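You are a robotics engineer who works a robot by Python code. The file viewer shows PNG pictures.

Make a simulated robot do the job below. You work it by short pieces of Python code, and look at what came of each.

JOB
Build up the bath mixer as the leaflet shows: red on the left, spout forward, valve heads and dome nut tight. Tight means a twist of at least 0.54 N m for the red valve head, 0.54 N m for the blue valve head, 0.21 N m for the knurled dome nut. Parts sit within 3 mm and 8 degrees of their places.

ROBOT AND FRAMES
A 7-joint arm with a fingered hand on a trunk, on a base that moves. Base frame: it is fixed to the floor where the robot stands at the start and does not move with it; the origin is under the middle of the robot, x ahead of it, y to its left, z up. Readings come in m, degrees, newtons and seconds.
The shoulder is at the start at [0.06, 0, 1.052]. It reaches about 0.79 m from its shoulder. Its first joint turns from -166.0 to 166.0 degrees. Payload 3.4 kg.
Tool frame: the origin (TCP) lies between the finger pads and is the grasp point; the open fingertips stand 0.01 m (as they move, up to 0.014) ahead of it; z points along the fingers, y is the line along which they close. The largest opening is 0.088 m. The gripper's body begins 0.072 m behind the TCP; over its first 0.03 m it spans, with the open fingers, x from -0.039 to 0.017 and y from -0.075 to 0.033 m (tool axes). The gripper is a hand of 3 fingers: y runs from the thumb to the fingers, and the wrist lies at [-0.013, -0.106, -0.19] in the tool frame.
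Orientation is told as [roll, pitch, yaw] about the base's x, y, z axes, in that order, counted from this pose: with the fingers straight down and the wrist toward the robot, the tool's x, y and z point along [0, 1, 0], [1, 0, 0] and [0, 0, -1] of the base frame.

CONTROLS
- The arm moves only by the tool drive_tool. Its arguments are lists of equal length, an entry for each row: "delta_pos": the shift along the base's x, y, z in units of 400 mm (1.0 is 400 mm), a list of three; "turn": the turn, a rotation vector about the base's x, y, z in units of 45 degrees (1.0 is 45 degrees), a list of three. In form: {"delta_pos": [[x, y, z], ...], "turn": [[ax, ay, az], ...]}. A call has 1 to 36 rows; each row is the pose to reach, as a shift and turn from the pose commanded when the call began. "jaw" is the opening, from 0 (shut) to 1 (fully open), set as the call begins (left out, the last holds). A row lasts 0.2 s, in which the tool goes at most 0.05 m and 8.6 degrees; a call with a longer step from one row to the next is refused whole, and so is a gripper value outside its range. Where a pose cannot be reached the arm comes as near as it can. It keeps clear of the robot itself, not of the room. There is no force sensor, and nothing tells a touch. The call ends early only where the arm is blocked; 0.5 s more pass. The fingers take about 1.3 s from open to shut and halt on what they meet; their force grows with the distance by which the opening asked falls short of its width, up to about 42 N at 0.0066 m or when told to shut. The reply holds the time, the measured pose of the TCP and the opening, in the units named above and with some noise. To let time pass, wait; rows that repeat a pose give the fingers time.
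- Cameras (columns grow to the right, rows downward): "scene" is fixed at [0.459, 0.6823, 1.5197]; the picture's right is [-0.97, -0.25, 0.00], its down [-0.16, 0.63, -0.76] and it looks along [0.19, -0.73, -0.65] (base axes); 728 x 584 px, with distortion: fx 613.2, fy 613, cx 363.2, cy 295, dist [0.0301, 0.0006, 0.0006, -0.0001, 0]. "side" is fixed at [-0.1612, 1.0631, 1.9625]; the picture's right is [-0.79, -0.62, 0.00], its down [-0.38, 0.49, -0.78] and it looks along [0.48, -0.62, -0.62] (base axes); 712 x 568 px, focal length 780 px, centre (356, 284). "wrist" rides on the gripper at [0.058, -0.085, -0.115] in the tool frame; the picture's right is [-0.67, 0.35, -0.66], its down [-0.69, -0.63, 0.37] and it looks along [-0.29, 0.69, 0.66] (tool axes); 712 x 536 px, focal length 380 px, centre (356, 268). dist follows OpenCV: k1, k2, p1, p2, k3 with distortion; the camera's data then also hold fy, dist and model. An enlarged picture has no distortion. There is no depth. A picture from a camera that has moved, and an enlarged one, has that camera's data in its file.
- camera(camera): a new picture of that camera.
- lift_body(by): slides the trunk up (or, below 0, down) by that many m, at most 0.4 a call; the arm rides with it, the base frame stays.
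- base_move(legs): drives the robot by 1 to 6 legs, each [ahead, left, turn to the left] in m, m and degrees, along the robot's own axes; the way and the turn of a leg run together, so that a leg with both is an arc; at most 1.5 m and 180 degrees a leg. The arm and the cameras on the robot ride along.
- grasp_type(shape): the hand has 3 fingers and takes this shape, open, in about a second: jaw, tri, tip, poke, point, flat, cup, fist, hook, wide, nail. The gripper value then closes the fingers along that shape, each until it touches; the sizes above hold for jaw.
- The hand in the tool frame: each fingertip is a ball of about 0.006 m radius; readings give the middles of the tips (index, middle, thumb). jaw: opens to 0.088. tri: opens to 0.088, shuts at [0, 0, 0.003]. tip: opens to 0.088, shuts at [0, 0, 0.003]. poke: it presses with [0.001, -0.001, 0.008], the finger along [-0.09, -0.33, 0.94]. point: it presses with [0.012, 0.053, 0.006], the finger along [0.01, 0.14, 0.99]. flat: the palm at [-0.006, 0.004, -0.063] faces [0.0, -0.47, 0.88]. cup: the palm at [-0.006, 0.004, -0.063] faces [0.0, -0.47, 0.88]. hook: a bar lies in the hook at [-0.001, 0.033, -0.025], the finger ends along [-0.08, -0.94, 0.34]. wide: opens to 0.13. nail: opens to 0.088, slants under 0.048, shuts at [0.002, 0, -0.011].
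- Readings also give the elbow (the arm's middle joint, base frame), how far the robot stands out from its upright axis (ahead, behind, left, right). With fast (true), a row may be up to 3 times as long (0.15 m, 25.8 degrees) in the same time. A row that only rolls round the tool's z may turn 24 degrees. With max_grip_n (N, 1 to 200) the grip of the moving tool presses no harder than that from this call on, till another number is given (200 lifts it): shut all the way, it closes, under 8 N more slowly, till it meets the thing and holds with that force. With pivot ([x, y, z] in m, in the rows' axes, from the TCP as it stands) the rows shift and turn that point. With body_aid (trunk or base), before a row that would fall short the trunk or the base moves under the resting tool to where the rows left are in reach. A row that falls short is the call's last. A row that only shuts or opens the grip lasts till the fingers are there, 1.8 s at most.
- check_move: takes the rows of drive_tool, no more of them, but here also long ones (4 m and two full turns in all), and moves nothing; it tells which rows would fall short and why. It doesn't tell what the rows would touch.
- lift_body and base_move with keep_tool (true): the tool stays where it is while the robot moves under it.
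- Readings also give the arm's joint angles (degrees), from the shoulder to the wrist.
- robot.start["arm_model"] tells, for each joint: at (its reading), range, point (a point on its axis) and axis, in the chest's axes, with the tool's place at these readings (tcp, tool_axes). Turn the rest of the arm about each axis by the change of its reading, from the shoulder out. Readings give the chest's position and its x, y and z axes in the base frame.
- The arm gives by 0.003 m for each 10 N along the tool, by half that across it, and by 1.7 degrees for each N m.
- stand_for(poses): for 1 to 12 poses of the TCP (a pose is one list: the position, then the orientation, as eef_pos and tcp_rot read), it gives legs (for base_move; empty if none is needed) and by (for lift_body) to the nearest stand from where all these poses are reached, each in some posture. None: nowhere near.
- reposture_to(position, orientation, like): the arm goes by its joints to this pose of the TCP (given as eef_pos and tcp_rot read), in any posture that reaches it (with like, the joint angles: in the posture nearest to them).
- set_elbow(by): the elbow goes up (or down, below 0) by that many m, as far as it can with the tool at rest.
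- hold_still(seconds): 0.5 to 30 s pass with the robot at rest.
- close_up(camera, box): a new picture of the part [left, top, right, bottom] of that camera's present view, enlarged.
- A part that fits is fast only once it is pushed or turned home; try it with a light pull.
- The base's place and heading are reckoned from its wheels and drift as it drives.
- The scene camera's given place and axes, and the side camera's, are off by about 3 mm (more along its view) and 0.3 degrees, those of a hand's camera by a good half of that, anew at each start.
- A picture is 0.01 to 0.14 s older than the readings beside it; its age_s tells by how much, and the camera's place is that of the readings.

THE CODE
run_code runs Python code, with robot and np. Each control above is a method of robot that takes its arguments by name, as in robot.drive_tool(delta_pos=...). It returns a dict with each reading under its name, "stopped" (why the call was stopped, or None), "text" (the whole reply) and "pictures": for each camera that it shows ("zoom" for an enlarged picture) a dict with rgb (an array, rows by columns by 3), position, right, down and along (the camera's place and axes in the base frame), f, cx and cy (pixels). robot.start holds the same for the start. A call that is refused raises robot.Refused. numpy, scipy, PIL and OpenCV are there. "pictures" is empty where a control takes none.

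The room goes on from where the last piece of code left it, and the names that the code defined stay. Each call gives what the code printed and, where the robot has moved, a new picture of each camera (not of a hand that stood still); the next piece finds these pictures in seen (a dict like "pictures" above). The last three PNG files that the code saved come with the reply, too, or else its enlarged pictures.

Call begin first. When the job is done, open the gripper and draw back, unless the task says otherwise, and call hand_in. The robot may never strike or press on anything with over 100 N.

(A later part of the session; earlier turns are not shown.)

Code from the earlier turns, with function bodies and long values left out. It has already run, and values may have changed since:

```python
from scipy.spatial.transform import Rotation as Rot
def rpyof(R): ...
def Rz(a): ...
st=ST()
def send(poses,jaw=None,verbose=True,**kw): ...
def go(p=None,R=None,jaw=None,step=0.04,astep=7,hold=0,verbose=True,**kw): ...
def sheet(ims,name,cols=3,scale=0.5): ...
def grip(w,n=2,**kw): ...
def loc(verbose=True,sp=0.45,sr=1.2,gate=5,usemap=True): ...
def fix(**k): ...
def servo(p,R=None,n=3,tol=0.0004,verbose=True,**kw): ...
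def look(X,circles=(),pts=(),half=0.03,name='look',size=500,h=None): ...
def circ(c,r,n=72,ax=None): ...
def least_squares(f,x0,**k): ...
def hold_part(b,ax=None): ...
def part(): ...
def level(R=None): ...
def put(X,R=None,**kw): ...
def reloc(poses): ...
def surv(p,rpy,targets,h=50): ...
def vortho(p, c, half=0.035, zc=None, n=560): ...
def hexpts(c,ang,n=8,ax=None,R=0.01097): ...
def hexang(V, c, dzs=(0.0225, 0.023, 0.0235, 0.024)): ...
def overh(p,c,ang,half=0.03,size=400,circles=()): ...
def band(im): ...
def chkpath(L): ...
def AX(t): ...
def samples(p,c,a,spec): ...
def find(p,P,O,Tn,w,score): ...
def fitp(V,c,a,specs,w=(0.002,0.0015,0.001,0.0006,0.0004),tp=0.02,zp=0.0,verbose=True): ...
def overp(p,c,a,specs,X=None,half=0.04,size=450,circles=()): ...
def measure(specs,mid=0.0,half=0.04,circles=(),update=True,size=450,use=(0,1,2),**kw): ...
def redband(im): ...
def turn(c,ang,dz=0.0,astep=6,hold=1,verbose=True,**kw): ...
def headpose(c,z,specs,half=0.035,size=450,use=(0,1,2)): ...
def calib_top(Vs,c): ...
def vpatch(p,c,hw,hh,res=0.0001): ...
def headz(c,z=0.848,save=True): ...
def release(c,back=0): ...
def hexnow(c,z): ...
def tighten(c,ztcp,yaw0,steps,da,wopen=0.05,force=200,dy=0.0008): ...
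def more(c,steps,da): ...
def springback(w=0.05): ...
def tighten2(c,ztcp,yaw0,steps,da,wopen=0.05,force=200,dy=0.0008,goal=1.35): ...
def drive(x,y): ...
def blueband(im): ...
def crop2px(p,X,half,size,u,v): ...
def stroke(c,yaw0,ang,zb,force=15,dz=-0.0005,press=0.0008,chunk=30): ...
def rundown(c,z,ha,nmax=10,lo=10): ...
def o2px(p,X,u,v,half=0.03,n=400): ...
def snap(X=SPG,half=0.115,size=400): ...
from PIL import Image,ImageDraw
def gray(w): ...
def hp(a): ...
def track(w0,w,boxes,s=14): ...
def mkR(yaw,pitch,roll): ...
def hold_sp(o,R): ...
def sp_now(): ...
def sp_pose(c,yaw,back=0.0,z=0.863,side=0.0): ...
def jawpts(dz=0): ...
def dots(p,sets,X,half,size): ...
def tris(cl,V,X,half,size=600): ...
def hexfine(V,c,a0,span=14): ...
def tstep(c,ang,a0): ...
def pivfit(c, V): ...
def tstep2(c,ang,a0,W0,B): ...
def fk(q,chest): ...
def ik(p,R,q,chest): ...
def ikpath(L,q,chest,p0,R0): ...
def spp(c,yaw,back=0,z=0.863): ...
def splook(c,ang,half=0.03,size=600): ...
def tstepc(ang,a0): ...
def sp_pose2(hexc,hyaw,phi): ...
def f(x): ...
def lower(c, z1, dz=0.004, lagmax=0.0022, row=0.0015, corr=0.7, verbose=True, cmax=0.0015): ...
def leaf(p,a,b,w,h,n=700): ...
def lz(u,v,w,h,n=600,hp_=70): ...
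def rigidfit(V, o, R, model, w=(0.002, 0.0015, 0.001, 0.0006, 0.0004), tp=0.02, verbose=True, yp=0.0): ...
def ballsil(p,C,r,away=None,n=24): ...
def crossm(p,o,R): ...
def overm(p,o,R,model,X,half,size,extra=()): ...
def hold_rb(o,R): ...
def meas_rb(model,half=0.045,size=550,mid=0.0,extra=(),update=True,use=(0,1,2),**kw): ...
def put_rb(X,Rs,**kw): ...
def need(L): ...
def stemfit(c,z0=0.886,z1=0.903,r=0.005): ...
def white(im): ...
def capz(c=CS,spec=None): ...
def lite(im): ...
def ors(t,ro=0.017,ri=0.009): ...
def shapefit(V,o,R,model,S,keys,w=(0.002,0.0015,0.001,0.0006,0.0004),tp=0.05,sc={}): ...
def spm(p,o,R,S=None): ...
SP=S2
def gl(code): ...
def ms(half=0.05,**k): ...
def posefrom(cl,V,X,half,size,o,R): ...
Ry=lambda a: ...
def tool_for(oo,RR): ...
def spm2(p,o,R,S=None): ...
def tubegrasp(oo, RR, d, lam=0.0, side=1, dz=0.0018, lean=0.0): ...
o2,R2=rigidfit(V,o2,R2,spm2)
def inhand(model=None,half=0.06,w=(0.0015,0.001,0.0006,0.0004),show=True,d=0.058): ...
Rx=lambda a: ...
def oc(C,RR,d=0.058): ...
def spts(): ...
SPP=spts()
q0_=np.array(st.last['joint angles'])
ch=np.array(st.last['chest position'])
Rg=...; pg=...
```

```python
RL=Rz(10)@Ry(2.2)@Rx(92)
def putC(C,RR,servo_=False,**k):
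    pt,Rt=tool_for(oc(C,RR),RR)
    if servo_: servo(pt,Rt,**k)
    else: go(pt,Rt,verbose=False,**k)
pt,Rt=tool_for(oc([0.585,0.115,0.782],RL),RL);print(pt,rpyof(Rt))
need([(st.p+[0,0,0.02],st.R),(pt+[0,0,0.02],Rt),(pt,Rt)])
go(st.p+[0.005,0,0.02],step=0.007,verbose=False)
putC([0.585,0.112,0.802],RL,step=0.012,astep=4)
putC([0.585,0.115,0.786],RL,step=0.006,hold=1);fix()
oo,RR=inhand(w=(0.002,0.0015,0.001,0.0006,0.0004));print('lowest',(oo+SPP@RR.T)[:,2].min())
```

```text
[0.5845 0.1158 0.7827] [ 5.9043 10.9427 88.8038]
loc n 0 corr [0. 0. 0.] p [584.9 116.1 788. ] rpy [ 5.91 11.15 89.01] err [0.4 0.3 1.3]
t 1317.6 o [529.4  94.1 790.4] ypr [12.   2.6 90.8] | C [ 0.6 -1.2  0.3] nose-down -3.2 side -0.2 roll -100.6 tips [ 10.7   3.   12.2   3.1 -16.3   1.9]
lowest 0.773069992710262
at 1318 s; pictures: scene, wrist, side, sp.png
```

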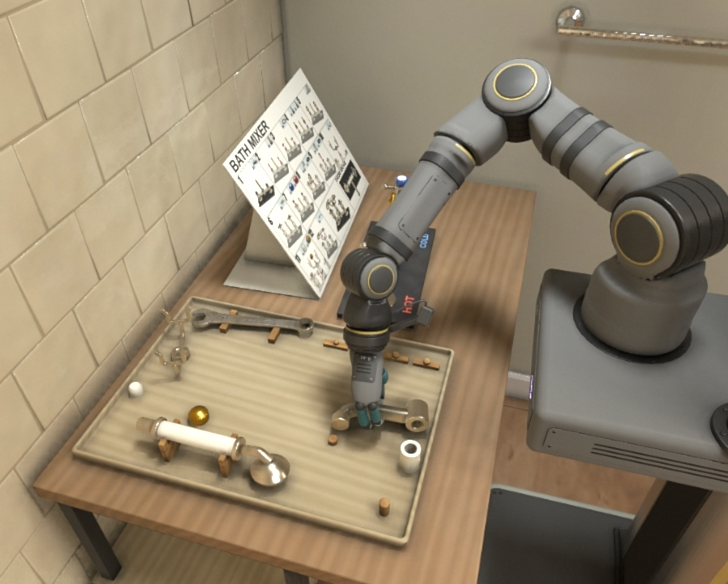

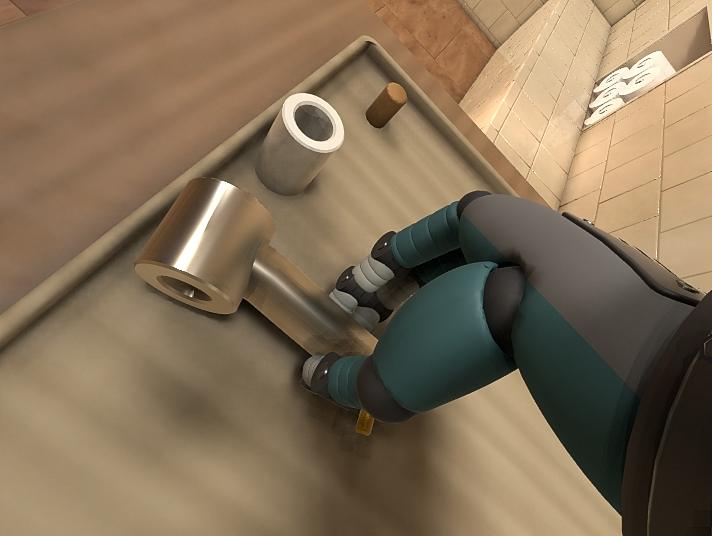

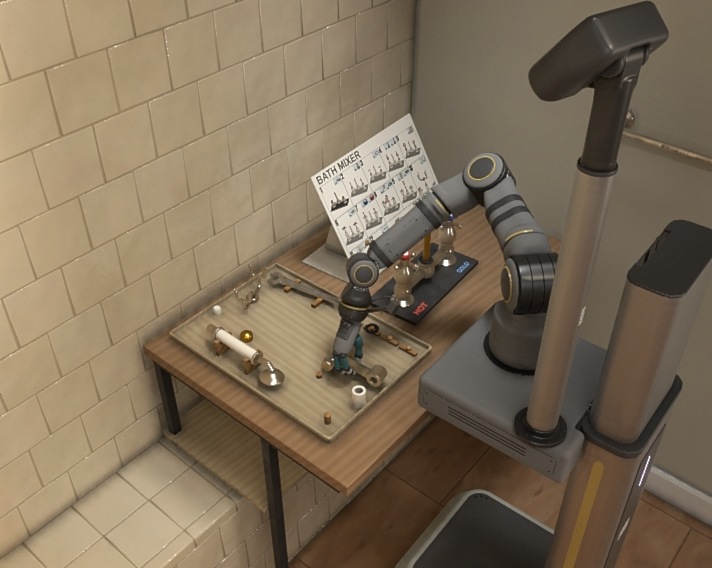

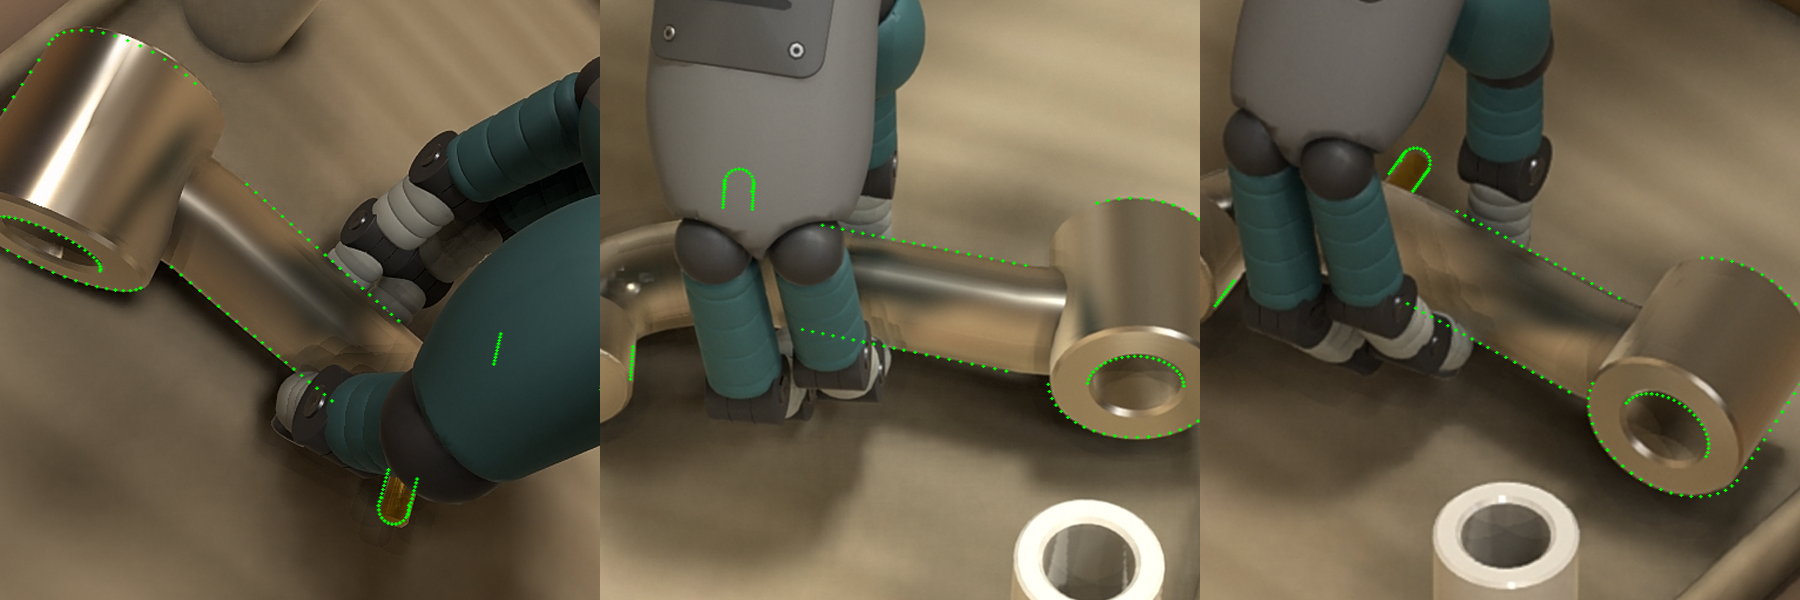

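```python
RL=Rz(11)@Ry(2.2)@Rx(90)
putC([0.585,0.115,0.7815],RL,step=0.003,hold=1);loc()
oo,RR=inhand(show=False);low=(oo+SPP@RR.T)[:,2].min();print(low)
go(st.p-[0,0,min(0.004,max(0,low-0.7648))],step=0.002,hold=1,verbose=False);loc()
oo,RR=inhand(show=False);low=(oo+SPP@RR.T)[:,2].min();print(low)
grip(0.027,n=4);loc(verbose=False)
oo,RR=inhand(w=(0.003,0.002,0.0015,0.001,0.0006,0.0004));low=(oo+SPP@RR.T)[:,2].min();print(low)
```

```text
loc n 0 corr [0. 0. 0.] p [585.3 117.  781.6] rpy [ 5.32 12.03 87.86] err [-0.4  0.7  0.1]
t 1318.7 o [529.6  96.  784.4] ypr [10.9  2.8 89.9] | C [ 0.3 -1.3  0.3] nose-down -2.6 side -0.1 roll -100.7 tips [ 10.7   3.   12.2   3.1 -16.3   2.6]
0.7662415536437716
loc n 0 corr [0. 0. 0.] p [583.8 117.1 779.9] rpy [ 5.25 12.02 87.9 ] err [-1.8  0.9 -0.1]
t 1319.3 o [527.1  98.2 783.8] ypr [ 8.5  3.1 90.3] | C [ 0.7 -1.8 -0.3] nose-down -1.6 side -2.4 roll -101.3 tips [ 12.2   3.3  12.2   3.1 -16.1   1.7]
0.7651246364357843
t 1321.0 o [526.8  98.5 781.2] ypr [ 7.9  1.8 89.9] | C [ 0.7 -1.4  0.9] nose-down -2.8 side -3.2 roll -101.0 tips [ 19.4   4.2  20.    3.  -19.7   2.8]
0.7641337840903447
at 1321 s; pictures: scene, wrist, side, sp.png
```

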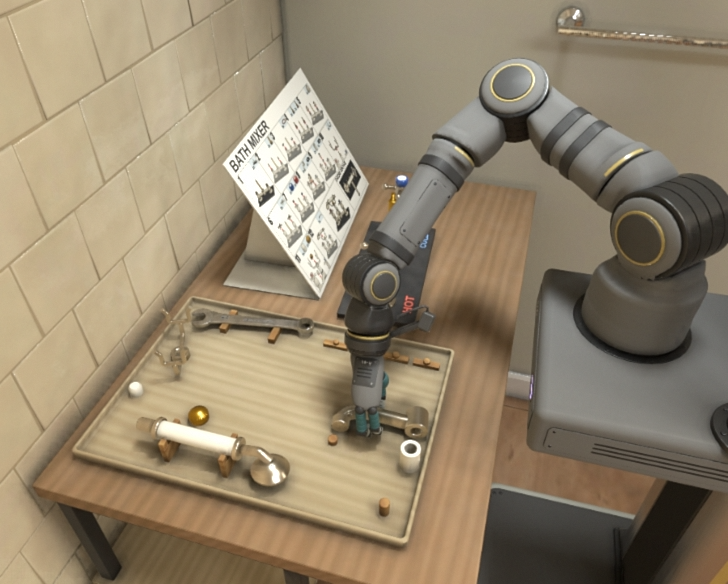

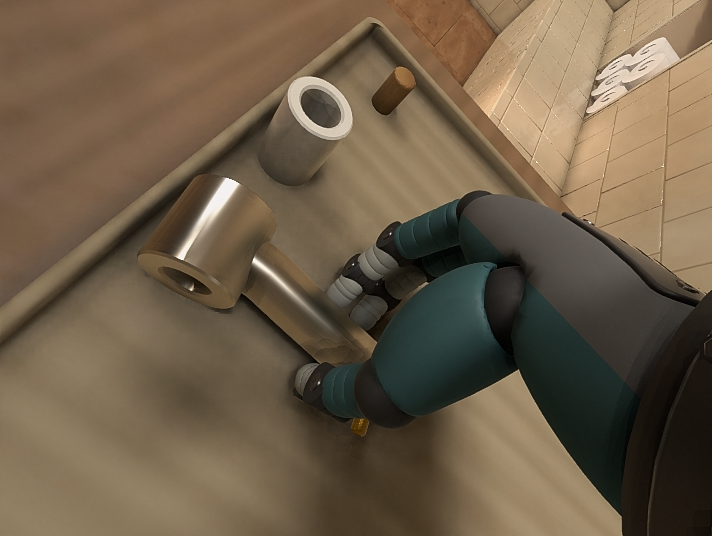

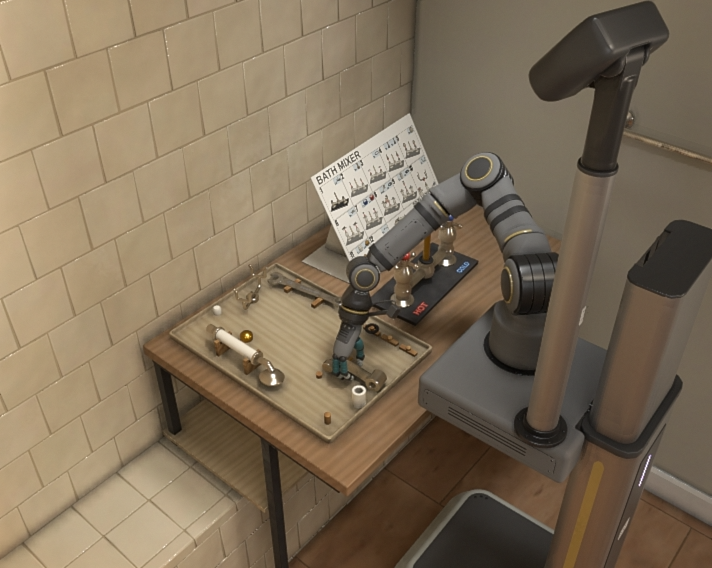

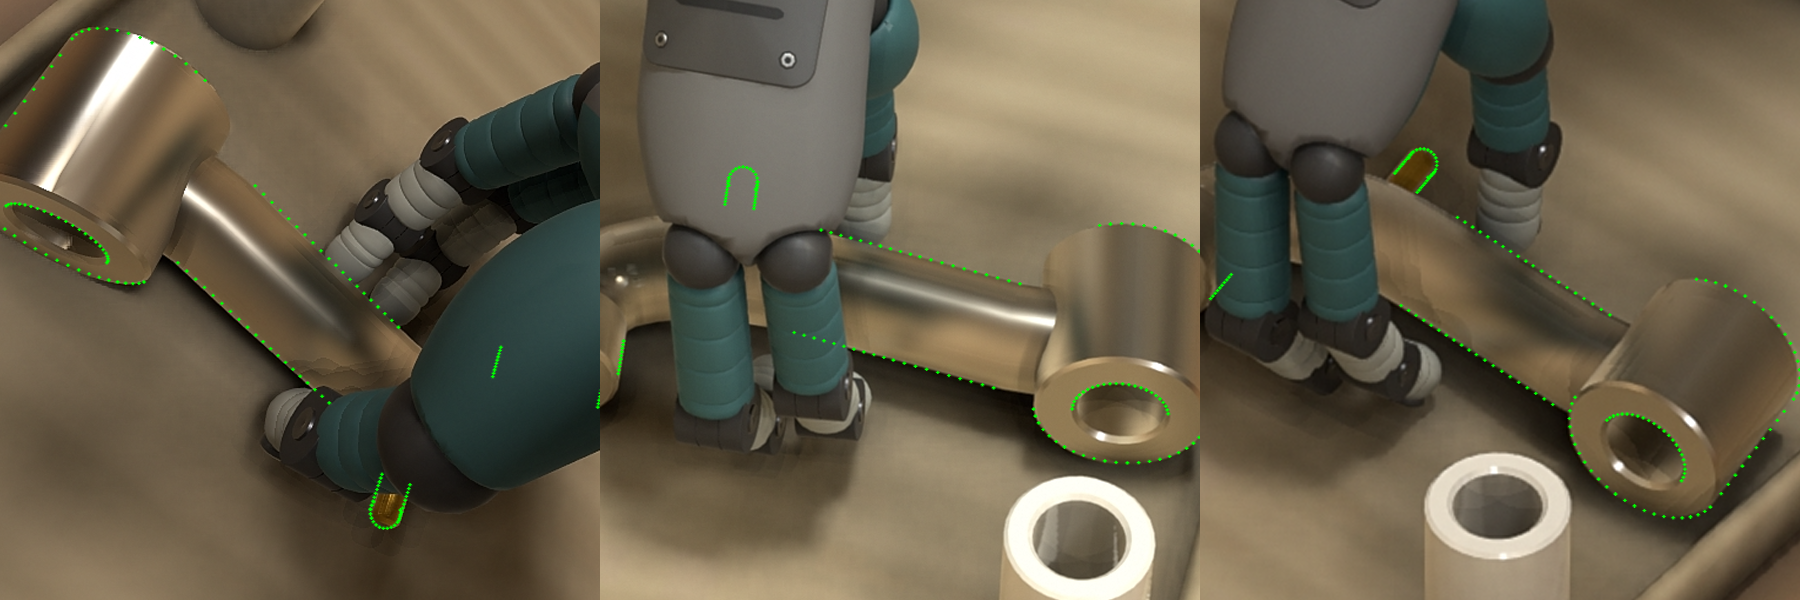

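```python
SPO=(oo.copy(),RR.copy())
pg,Rg=tubegrasp(oo,RR,0.058,15,dz=0.0024)
print(pg,rpyof(Rg),pg+Rg@[-0.013,-0.106,-0.19])
so_=Rg.T@(oo-pg);sR_=Rg.T@RR
def rollpath(so_,sR_,C0,C1,H0,H1,rolls,clear):
    P=[]
    for k,rl in enumerate(rolls):
        u=k/(len(rolls)-1);Rs=Rz(H0+(H1-H0)*u)@Ry(2.2*np.sin(np.radians(rl)))@Rx(rl);C=np.r_[np.array(C0)*(1-u)+np.array(C1)*u,0];o_=oc(C,Rs);o_[2]+=0.7645+clear-(o_+SPP@Rs.T)[:,2].min()
        Rt=Rs@sR_.T;P.append((o_-Rt@so_,Rt))
    return P
path=rollpath(so_,sR_,[0.584,0.117],[0.61,0.055],8,2,np.linspace(90,12,14),0.007)
print(path[-1][0],rpyof(path[-1][1]))
L=[(st.p+[0,0,0.016],st.R),(pg-Rg[:,2]*0.016,Rg),(pg,Rg)]+path
need(L)
ikpath([L[2],path[6],path[-1]],np.array(st.last['joint angles']),np.array(st.last['chest position']),st.p,st.R)
grip(0.030,n=1,max_grip_n=5)
go(*L[0],step=0.006,verbose=False);go(*L[1],verbose=False,astep=5,hold=1);fix()
go(pg-Rg[:,2]*0.005,Rg,step=0.005,verbose=False);servo(pg,Rg,step=0.003)
hold_rb(*SPO);oo,RR=inhand()
```

```text
[0.583  0.1146 0.7816] [  1.8196 -14.9928  83.7821] [ 0.5855 -0.038   0.9372]
[0.6098 0.0571 0.8002] [-26.1427  59.5637  66.176 ]
[0.583 0.115 0.782] [ 70.  95.  62. 116. -52.  34. -71.] e 0.0001 elbow [ 0.38 -0.23  1.07]
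[0.596 0.089 0.8  ] [ 38.  53.  50. 123. -68.  23. -25.] e 0.0000 elbow [ 0.45 -0.11  1.24]
[0.61  0.057 0.8  ] [  0.  54.  32. 110. -78.  55.   1.] e 0.0000 elbow [0.49 0.02 1.23]
loc n 0 corr [0. 0. 0.] p [581.5 110.3 797.1] rpy [  1.72 -15.2   83.87] err [-1.5 -0.2  0.1]
servo 2 [583.1 115.3 782.6] [  2.05 -15.03  83.86] open 0.0313 q [70.1, 94.3, 62.6, 115.6, -51.6, 34.5, -71.5]
t 1327.1 o [526.5  99.  782.1] ypr [ 7.9  2.  89.6] | C [ 0.3 -0.2  2.6] nose-down -0.1 side -0.1 roll -74.0 tips [ 21.3   2.9  21.    2.8 -22.    2.2]
at 1327 s; pictures: scene, wrist, side, sp.png
```

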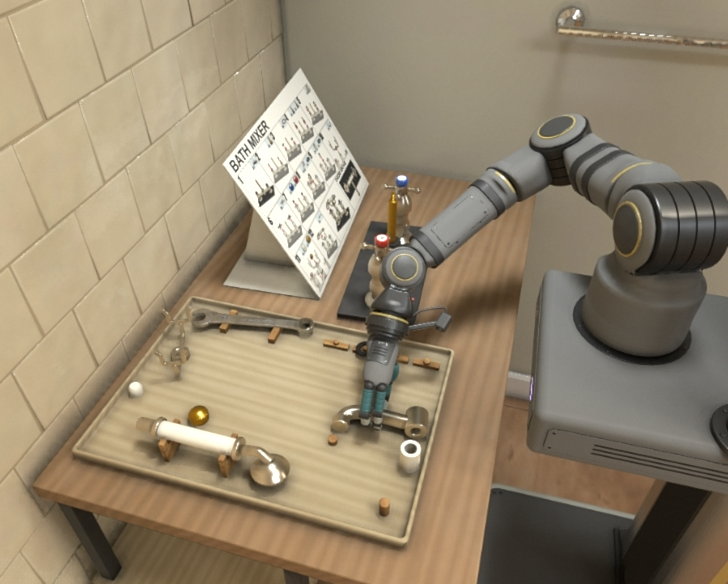

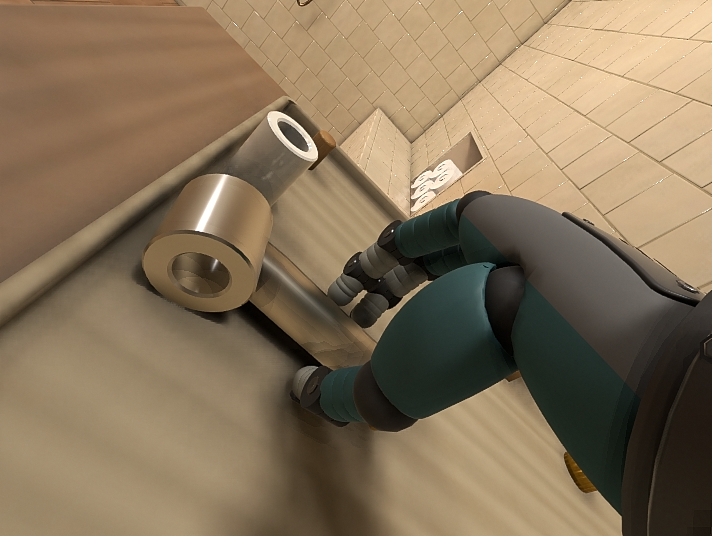

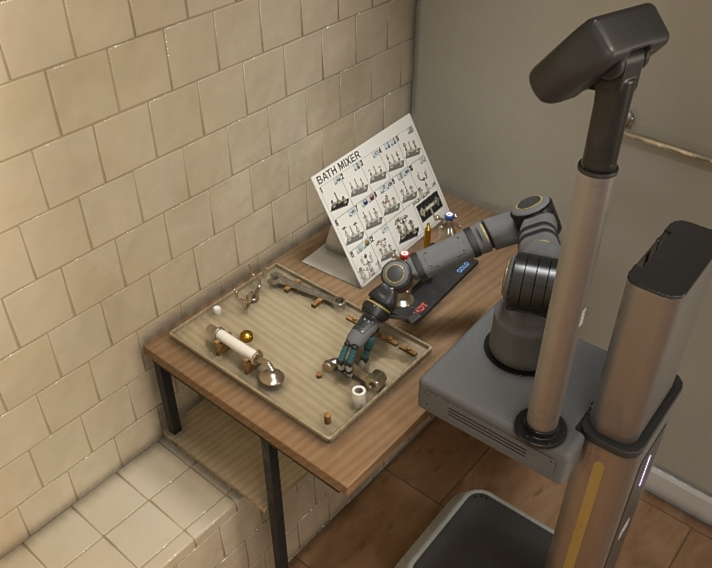

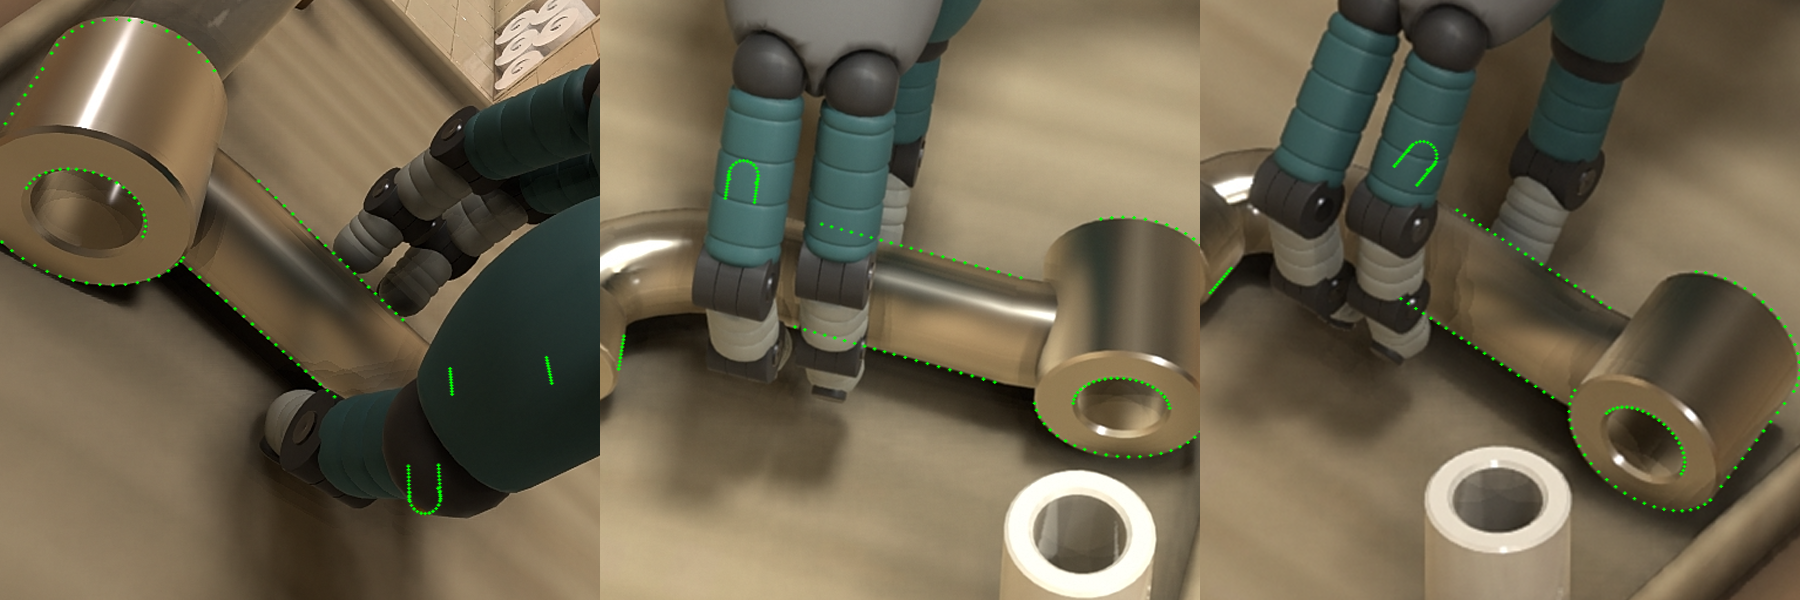

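```python
go(st.p+st.R[:,2]*0.0007,verbose=False)
r=grip(0.011,n=3,max_grip_n=5);loc(verbose=False);inhand(show=False)
r=send([(st.p,st.R)],verbose=False,max_grip_n=15);loc(verbose=False);inhand(show=False)
path=rollpath(st.so,st.sR,[0.584,0.116],[0.61,0.055],8,2,np.linspace(90,12,14),0.007)
go(*path[0],step=0.004,verbose=False)
send(path[1:7]+[path[6]],verbose=False);loc(verbose=False)
oo,RR=inhand(w=(0.002,0.0015,0.001,0.0006,0.0004));print('lowest',(oo+SPP@RR.T)[:,2].min())
```

```text
t 1329.0 o [526.7  98.2 780.9] ypr [ 7.8  1.9 89.7] | C [ 0.8 -0.4  1.1] nose-down -0.1 side -0.1 roll -74.0 tips [ 13.4   3.1  13.9   2.2 -15.7   1.7]
t 1330.0 o [526.4 100.  780.8] ypr [ 5.9  1.9 89.6] | C [ 0.6 -0.1  0.7] nose-down -0.7 side -1.9 roll -73.9 tips [ 12.5   3.4  13.3   3.4 -14.8   1.9]
t 1332.9 o [542.1  74.3 802.8] ypr [ 7.   0.6 53.2] | C [0.4 0.1 0.7] nose-down -2.1 side -0.3 roll -73.0 tips [ 12.5   3.4  13.3   3.4 -14.2   2.6]
lowest 0.7688499919701416
at 1333 s; pictures: scene, wrist, side, sp.png
```

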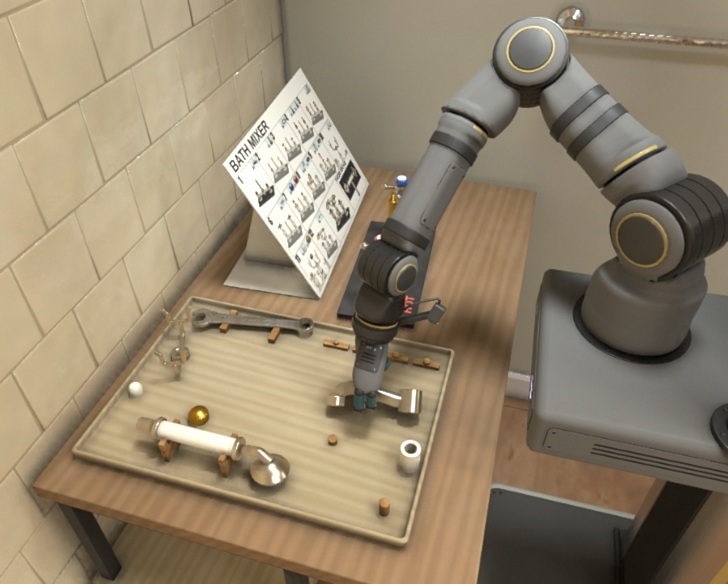

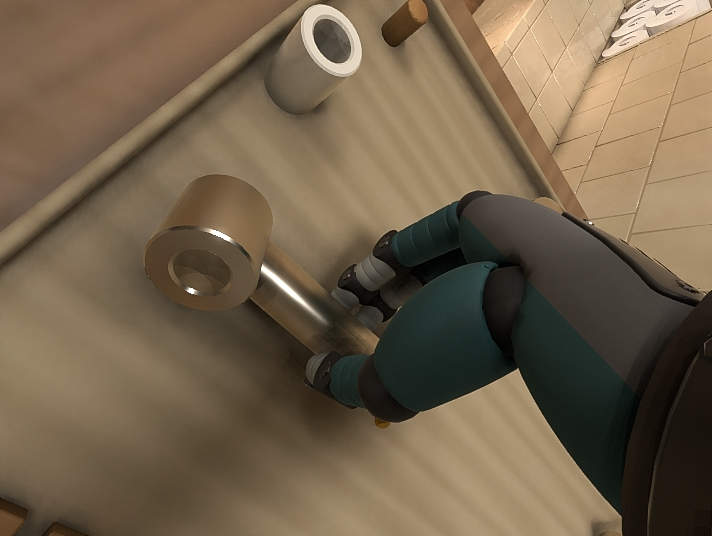

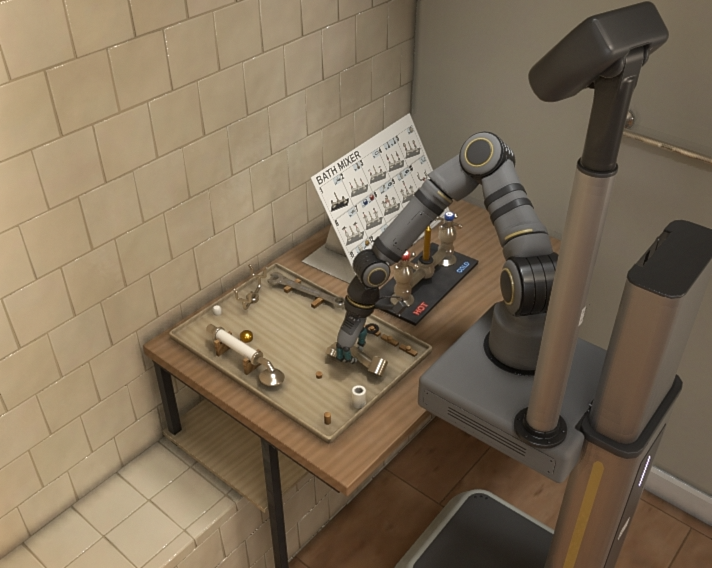

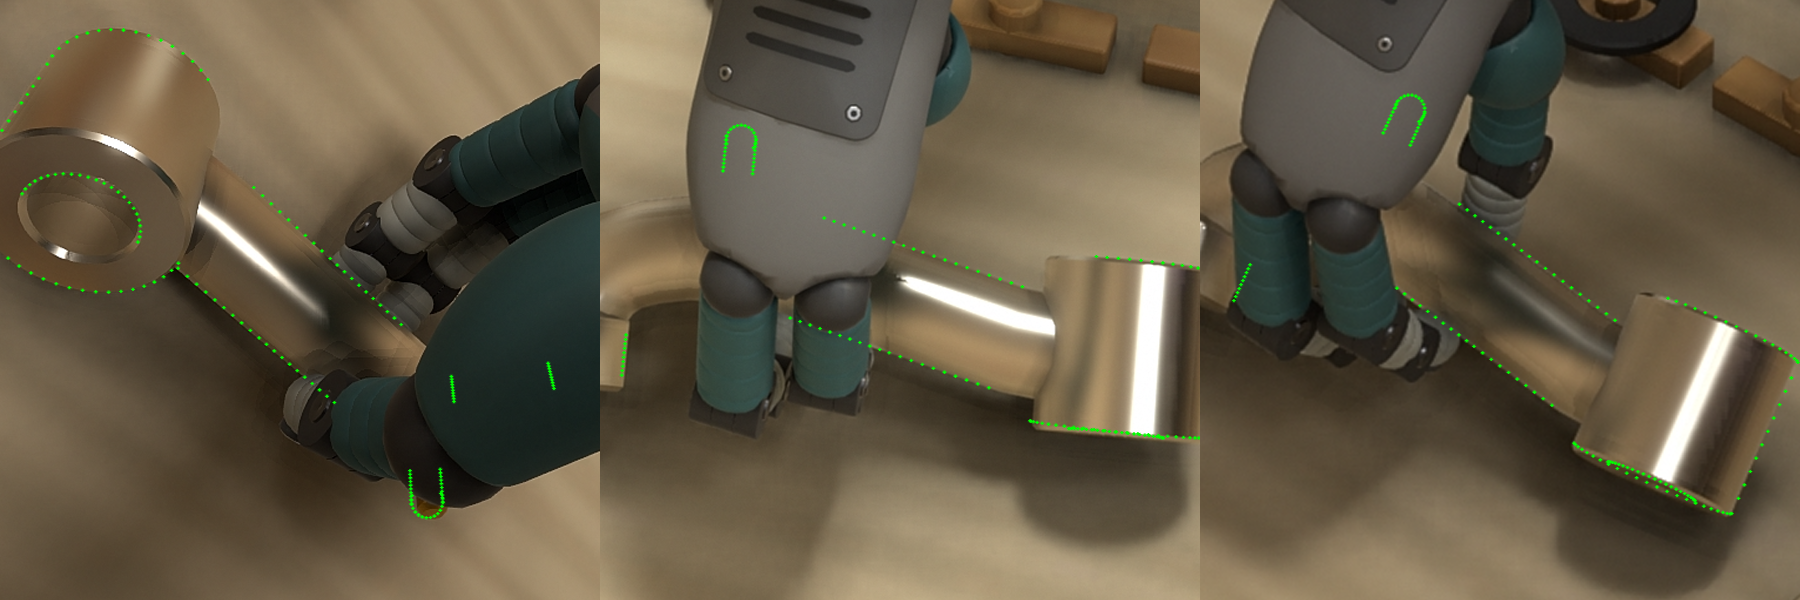

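```python
path=rollpath(st.so,st.sR,[0.596,0.088],[0.61,0.055],6,2,np.linspace(53,10,9),0.008)
need(path)
send(path[1:]+[path[-1]],verbose=False);fix()
oo,RR=inhand(w=(0.002,0.0015,0.001,0.0006,0.0004));Z=(oo+SPP@RR.T)[:,2];print('lowest',Z.min(),Z[1::7].min(),Z[2::7].min())
print(np.round([st.mp+st.mR@t for t in st.last['fingertips']],4))
```

```text
loc n 4 corr [0. 0. 0.] p [611.9  56.7 798.8] rpy [-25.3   60.01  65.66] err [ 1.6  1.2 -1.4]
t 1335.9 o [554.3  53.7 806. ] ypr [1.  1.4 8.7] | C [0.5 2.4 2. ] nose-down -0.7 side 0.7 roll -71.3 tips [ 13.3   3.   13.7   3.1 -14.2   2.6]
lowest 0.7676514789418766 0.769805134779316 0.7676514789418766
[[0.6071 0.0604 0.7842]
 [0.621  0.06   0.7869]
 [0.6099 0.0479 0.8101]]
at 1336 s; pictures: scene, wrist, side, sp.png
```

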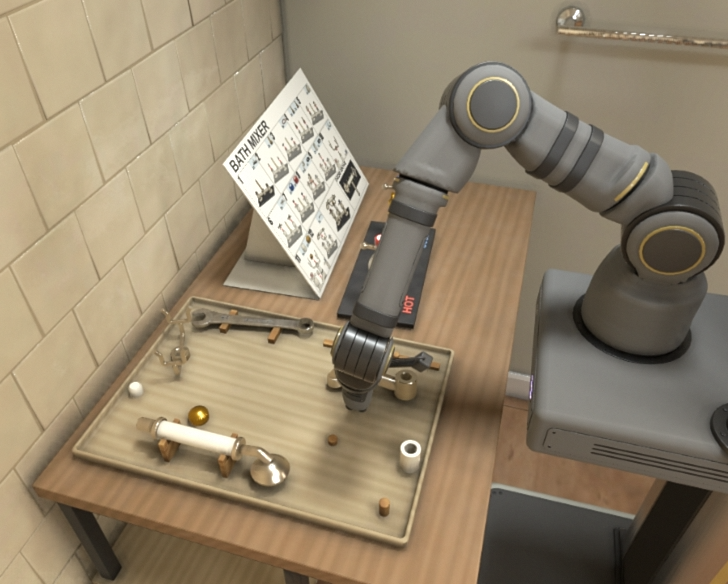

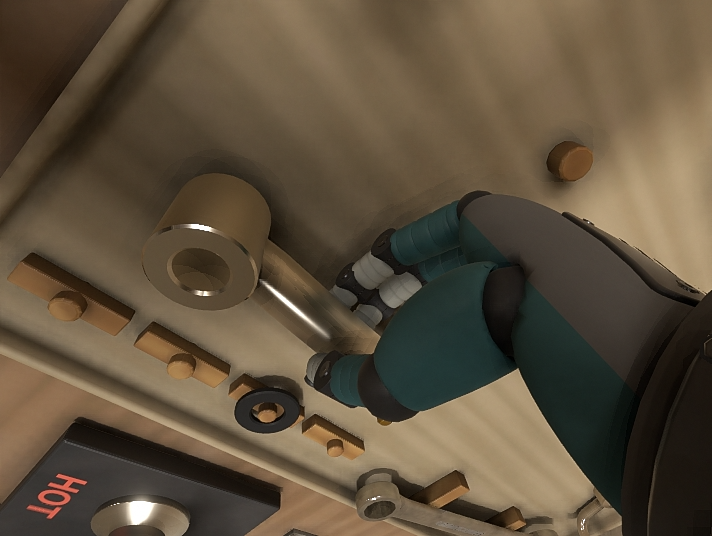

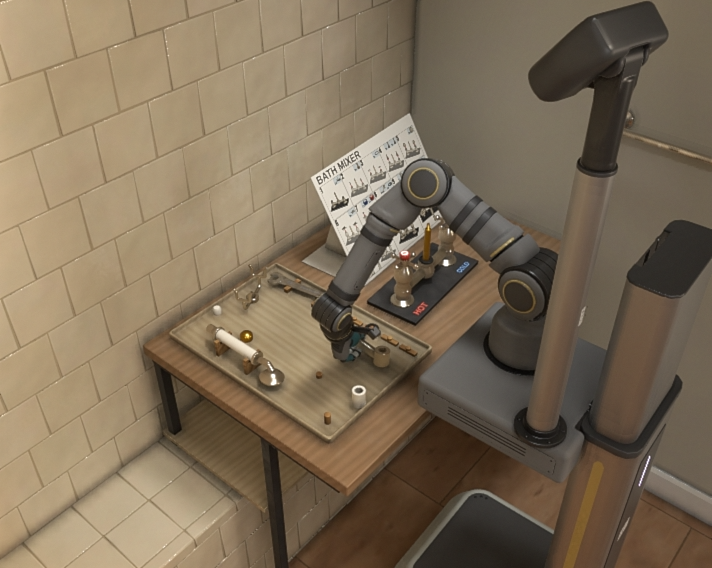

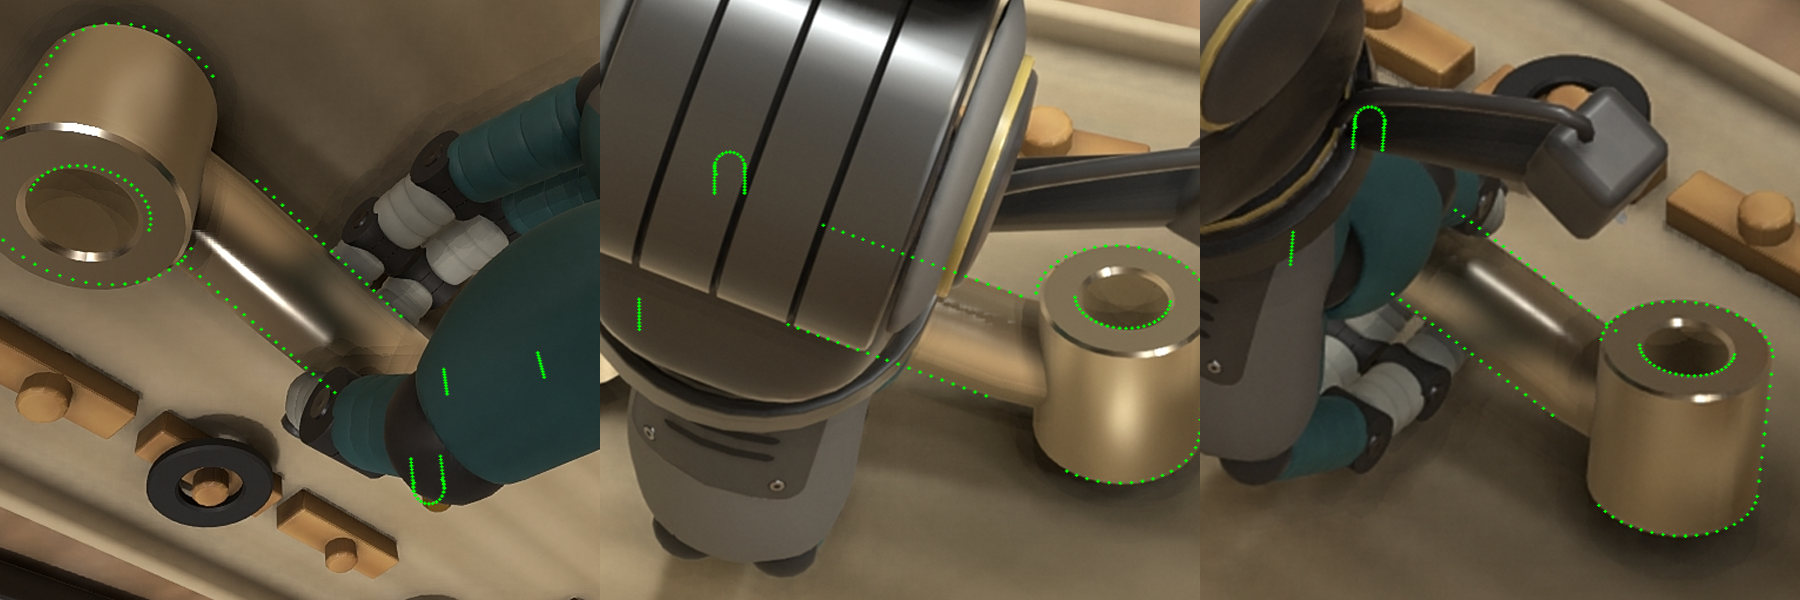

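```python
go(st.p-[0,0,0.0045],step=0.0015,hold=1,verbose=False);loc()
oo,RR=inhand(show=False)
r=go(st.p+[0,0.002,-0.0005],jaw=0.029/0.088,hold=3,verbose=False);loc(verbose=False)
hold_rb(oo+[0,0.004,-0.002],Rz(1))
oo,RR=inhand(w=(0.003,0.002,0.0015,0.001,0.0006,0.0004));SPO=(oo.copy(),RR.copy())
```

```text
loc n 0 corr [0. 0. 0.] p [612.2  56.4 795.8] rpy [-25.27  60.06  65.66] err [ 0.4 -0.3  1.5]
t 1336.7 o [553.7  54.2 802.3] ypr [1.7 0.5 9.1] | C [1.3 2.7 0.5] nose-down -1.6 side 0.1 roll -71.8 tips [ 13.3   3.   13.7   3.1 -14.    1.9]
t 1338.1 o [552.8  60.1 800.2] ypr [-1.  -0.2  2.5] | C [ 1.6  4.2 -0.9] nose-down -1.1 side -1.1 roll -64.9 tips [ 20.3   2.5  18.6   2.4 -21.    1.6]
at 1338 s; pictures: scene, wrist, side, sp.png
```

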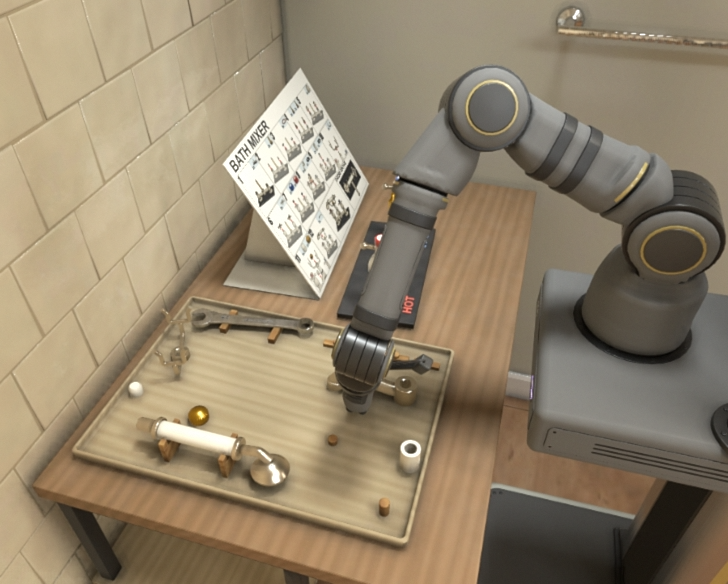

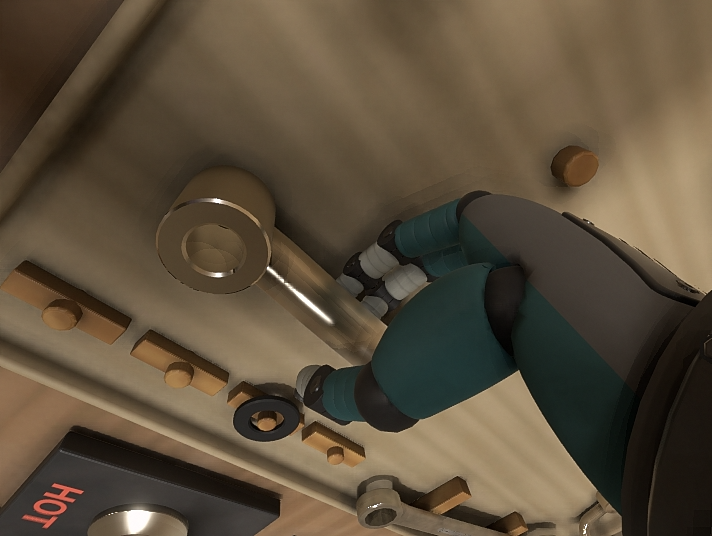

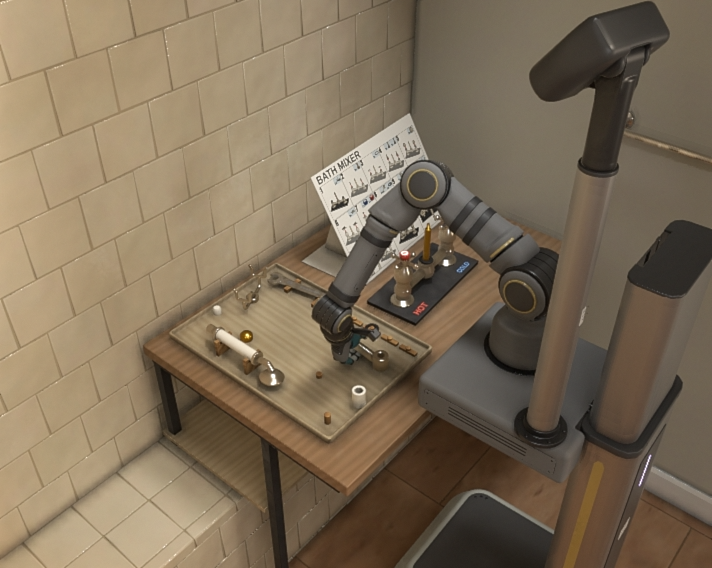

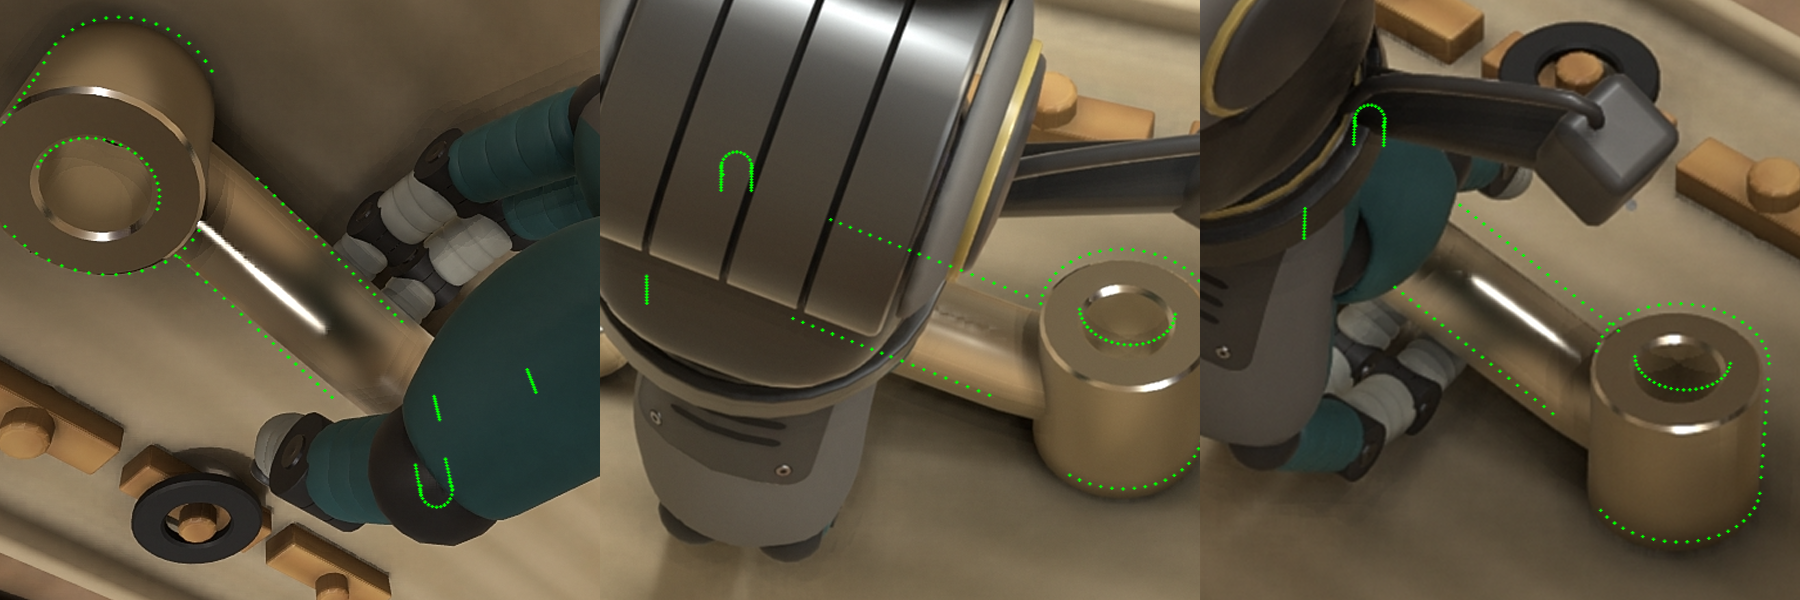

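```python
go(st.p+[0,0.018,0.0],step=0.004,verbose=False)
go(st.p+[0,0.02,0.03],step=0.012,verbose=False)
oo=np.array([0.5528,0.0615,0.7985]);RR=Rz(-1)
pg,Rg=tubegrasp(oo,RR,0.057,0,dz=0.0018)
print(pg,rpyof(Rg),pg+Rg@[-0.013,-0.106,-0.19])
L=[(pg-Rg[:,2]*0.05+[0,0.02,0],Rg),(pg-Rg[:,2]*0.035,Rg)]
need(L+[(pg,Rg)])
go(*L[0],verbose=False);go(*L[1],hold=1,step=0.012);fix()
hold_rb(oo,RR);oo,RR=inhand(w=(0.003,0.002,0.0015,0.001,0.0006,0.0004));SPO=(oo.copy(),RR.copy())
```

```text
[0.6094 0.0605 0.7911] [-13.6581   0.      89.    ] [ 0.5753 -0.0449  0.9788]
t=1345.2 pos=[0.6015 0.062  0.8248] rot=[-13.4   0.   89. ] open=0.0313 stop=None q=[72.4, 73.3, 65.7, 126.5, -59.9, 27.0, -66.3]
loc n 0 corr [0. 0. 0.] p [600.6  61.1 824.6] rpy [-13.47   0.07  89.01] err [-0.5  0.5 -0.5]
t 1345.2 o [553.   62.3 798.8] ypr [ 1.2 -0.7 -0.9] | C [-2.2  2.5 35.5] nose-down -0.9 side 2.3 roll 0.8 tips [ 21.3   2.6  21.6   3.1 -21.    1.6]
at 1345 s; pictures: scene, wrist, side, sp.png
```

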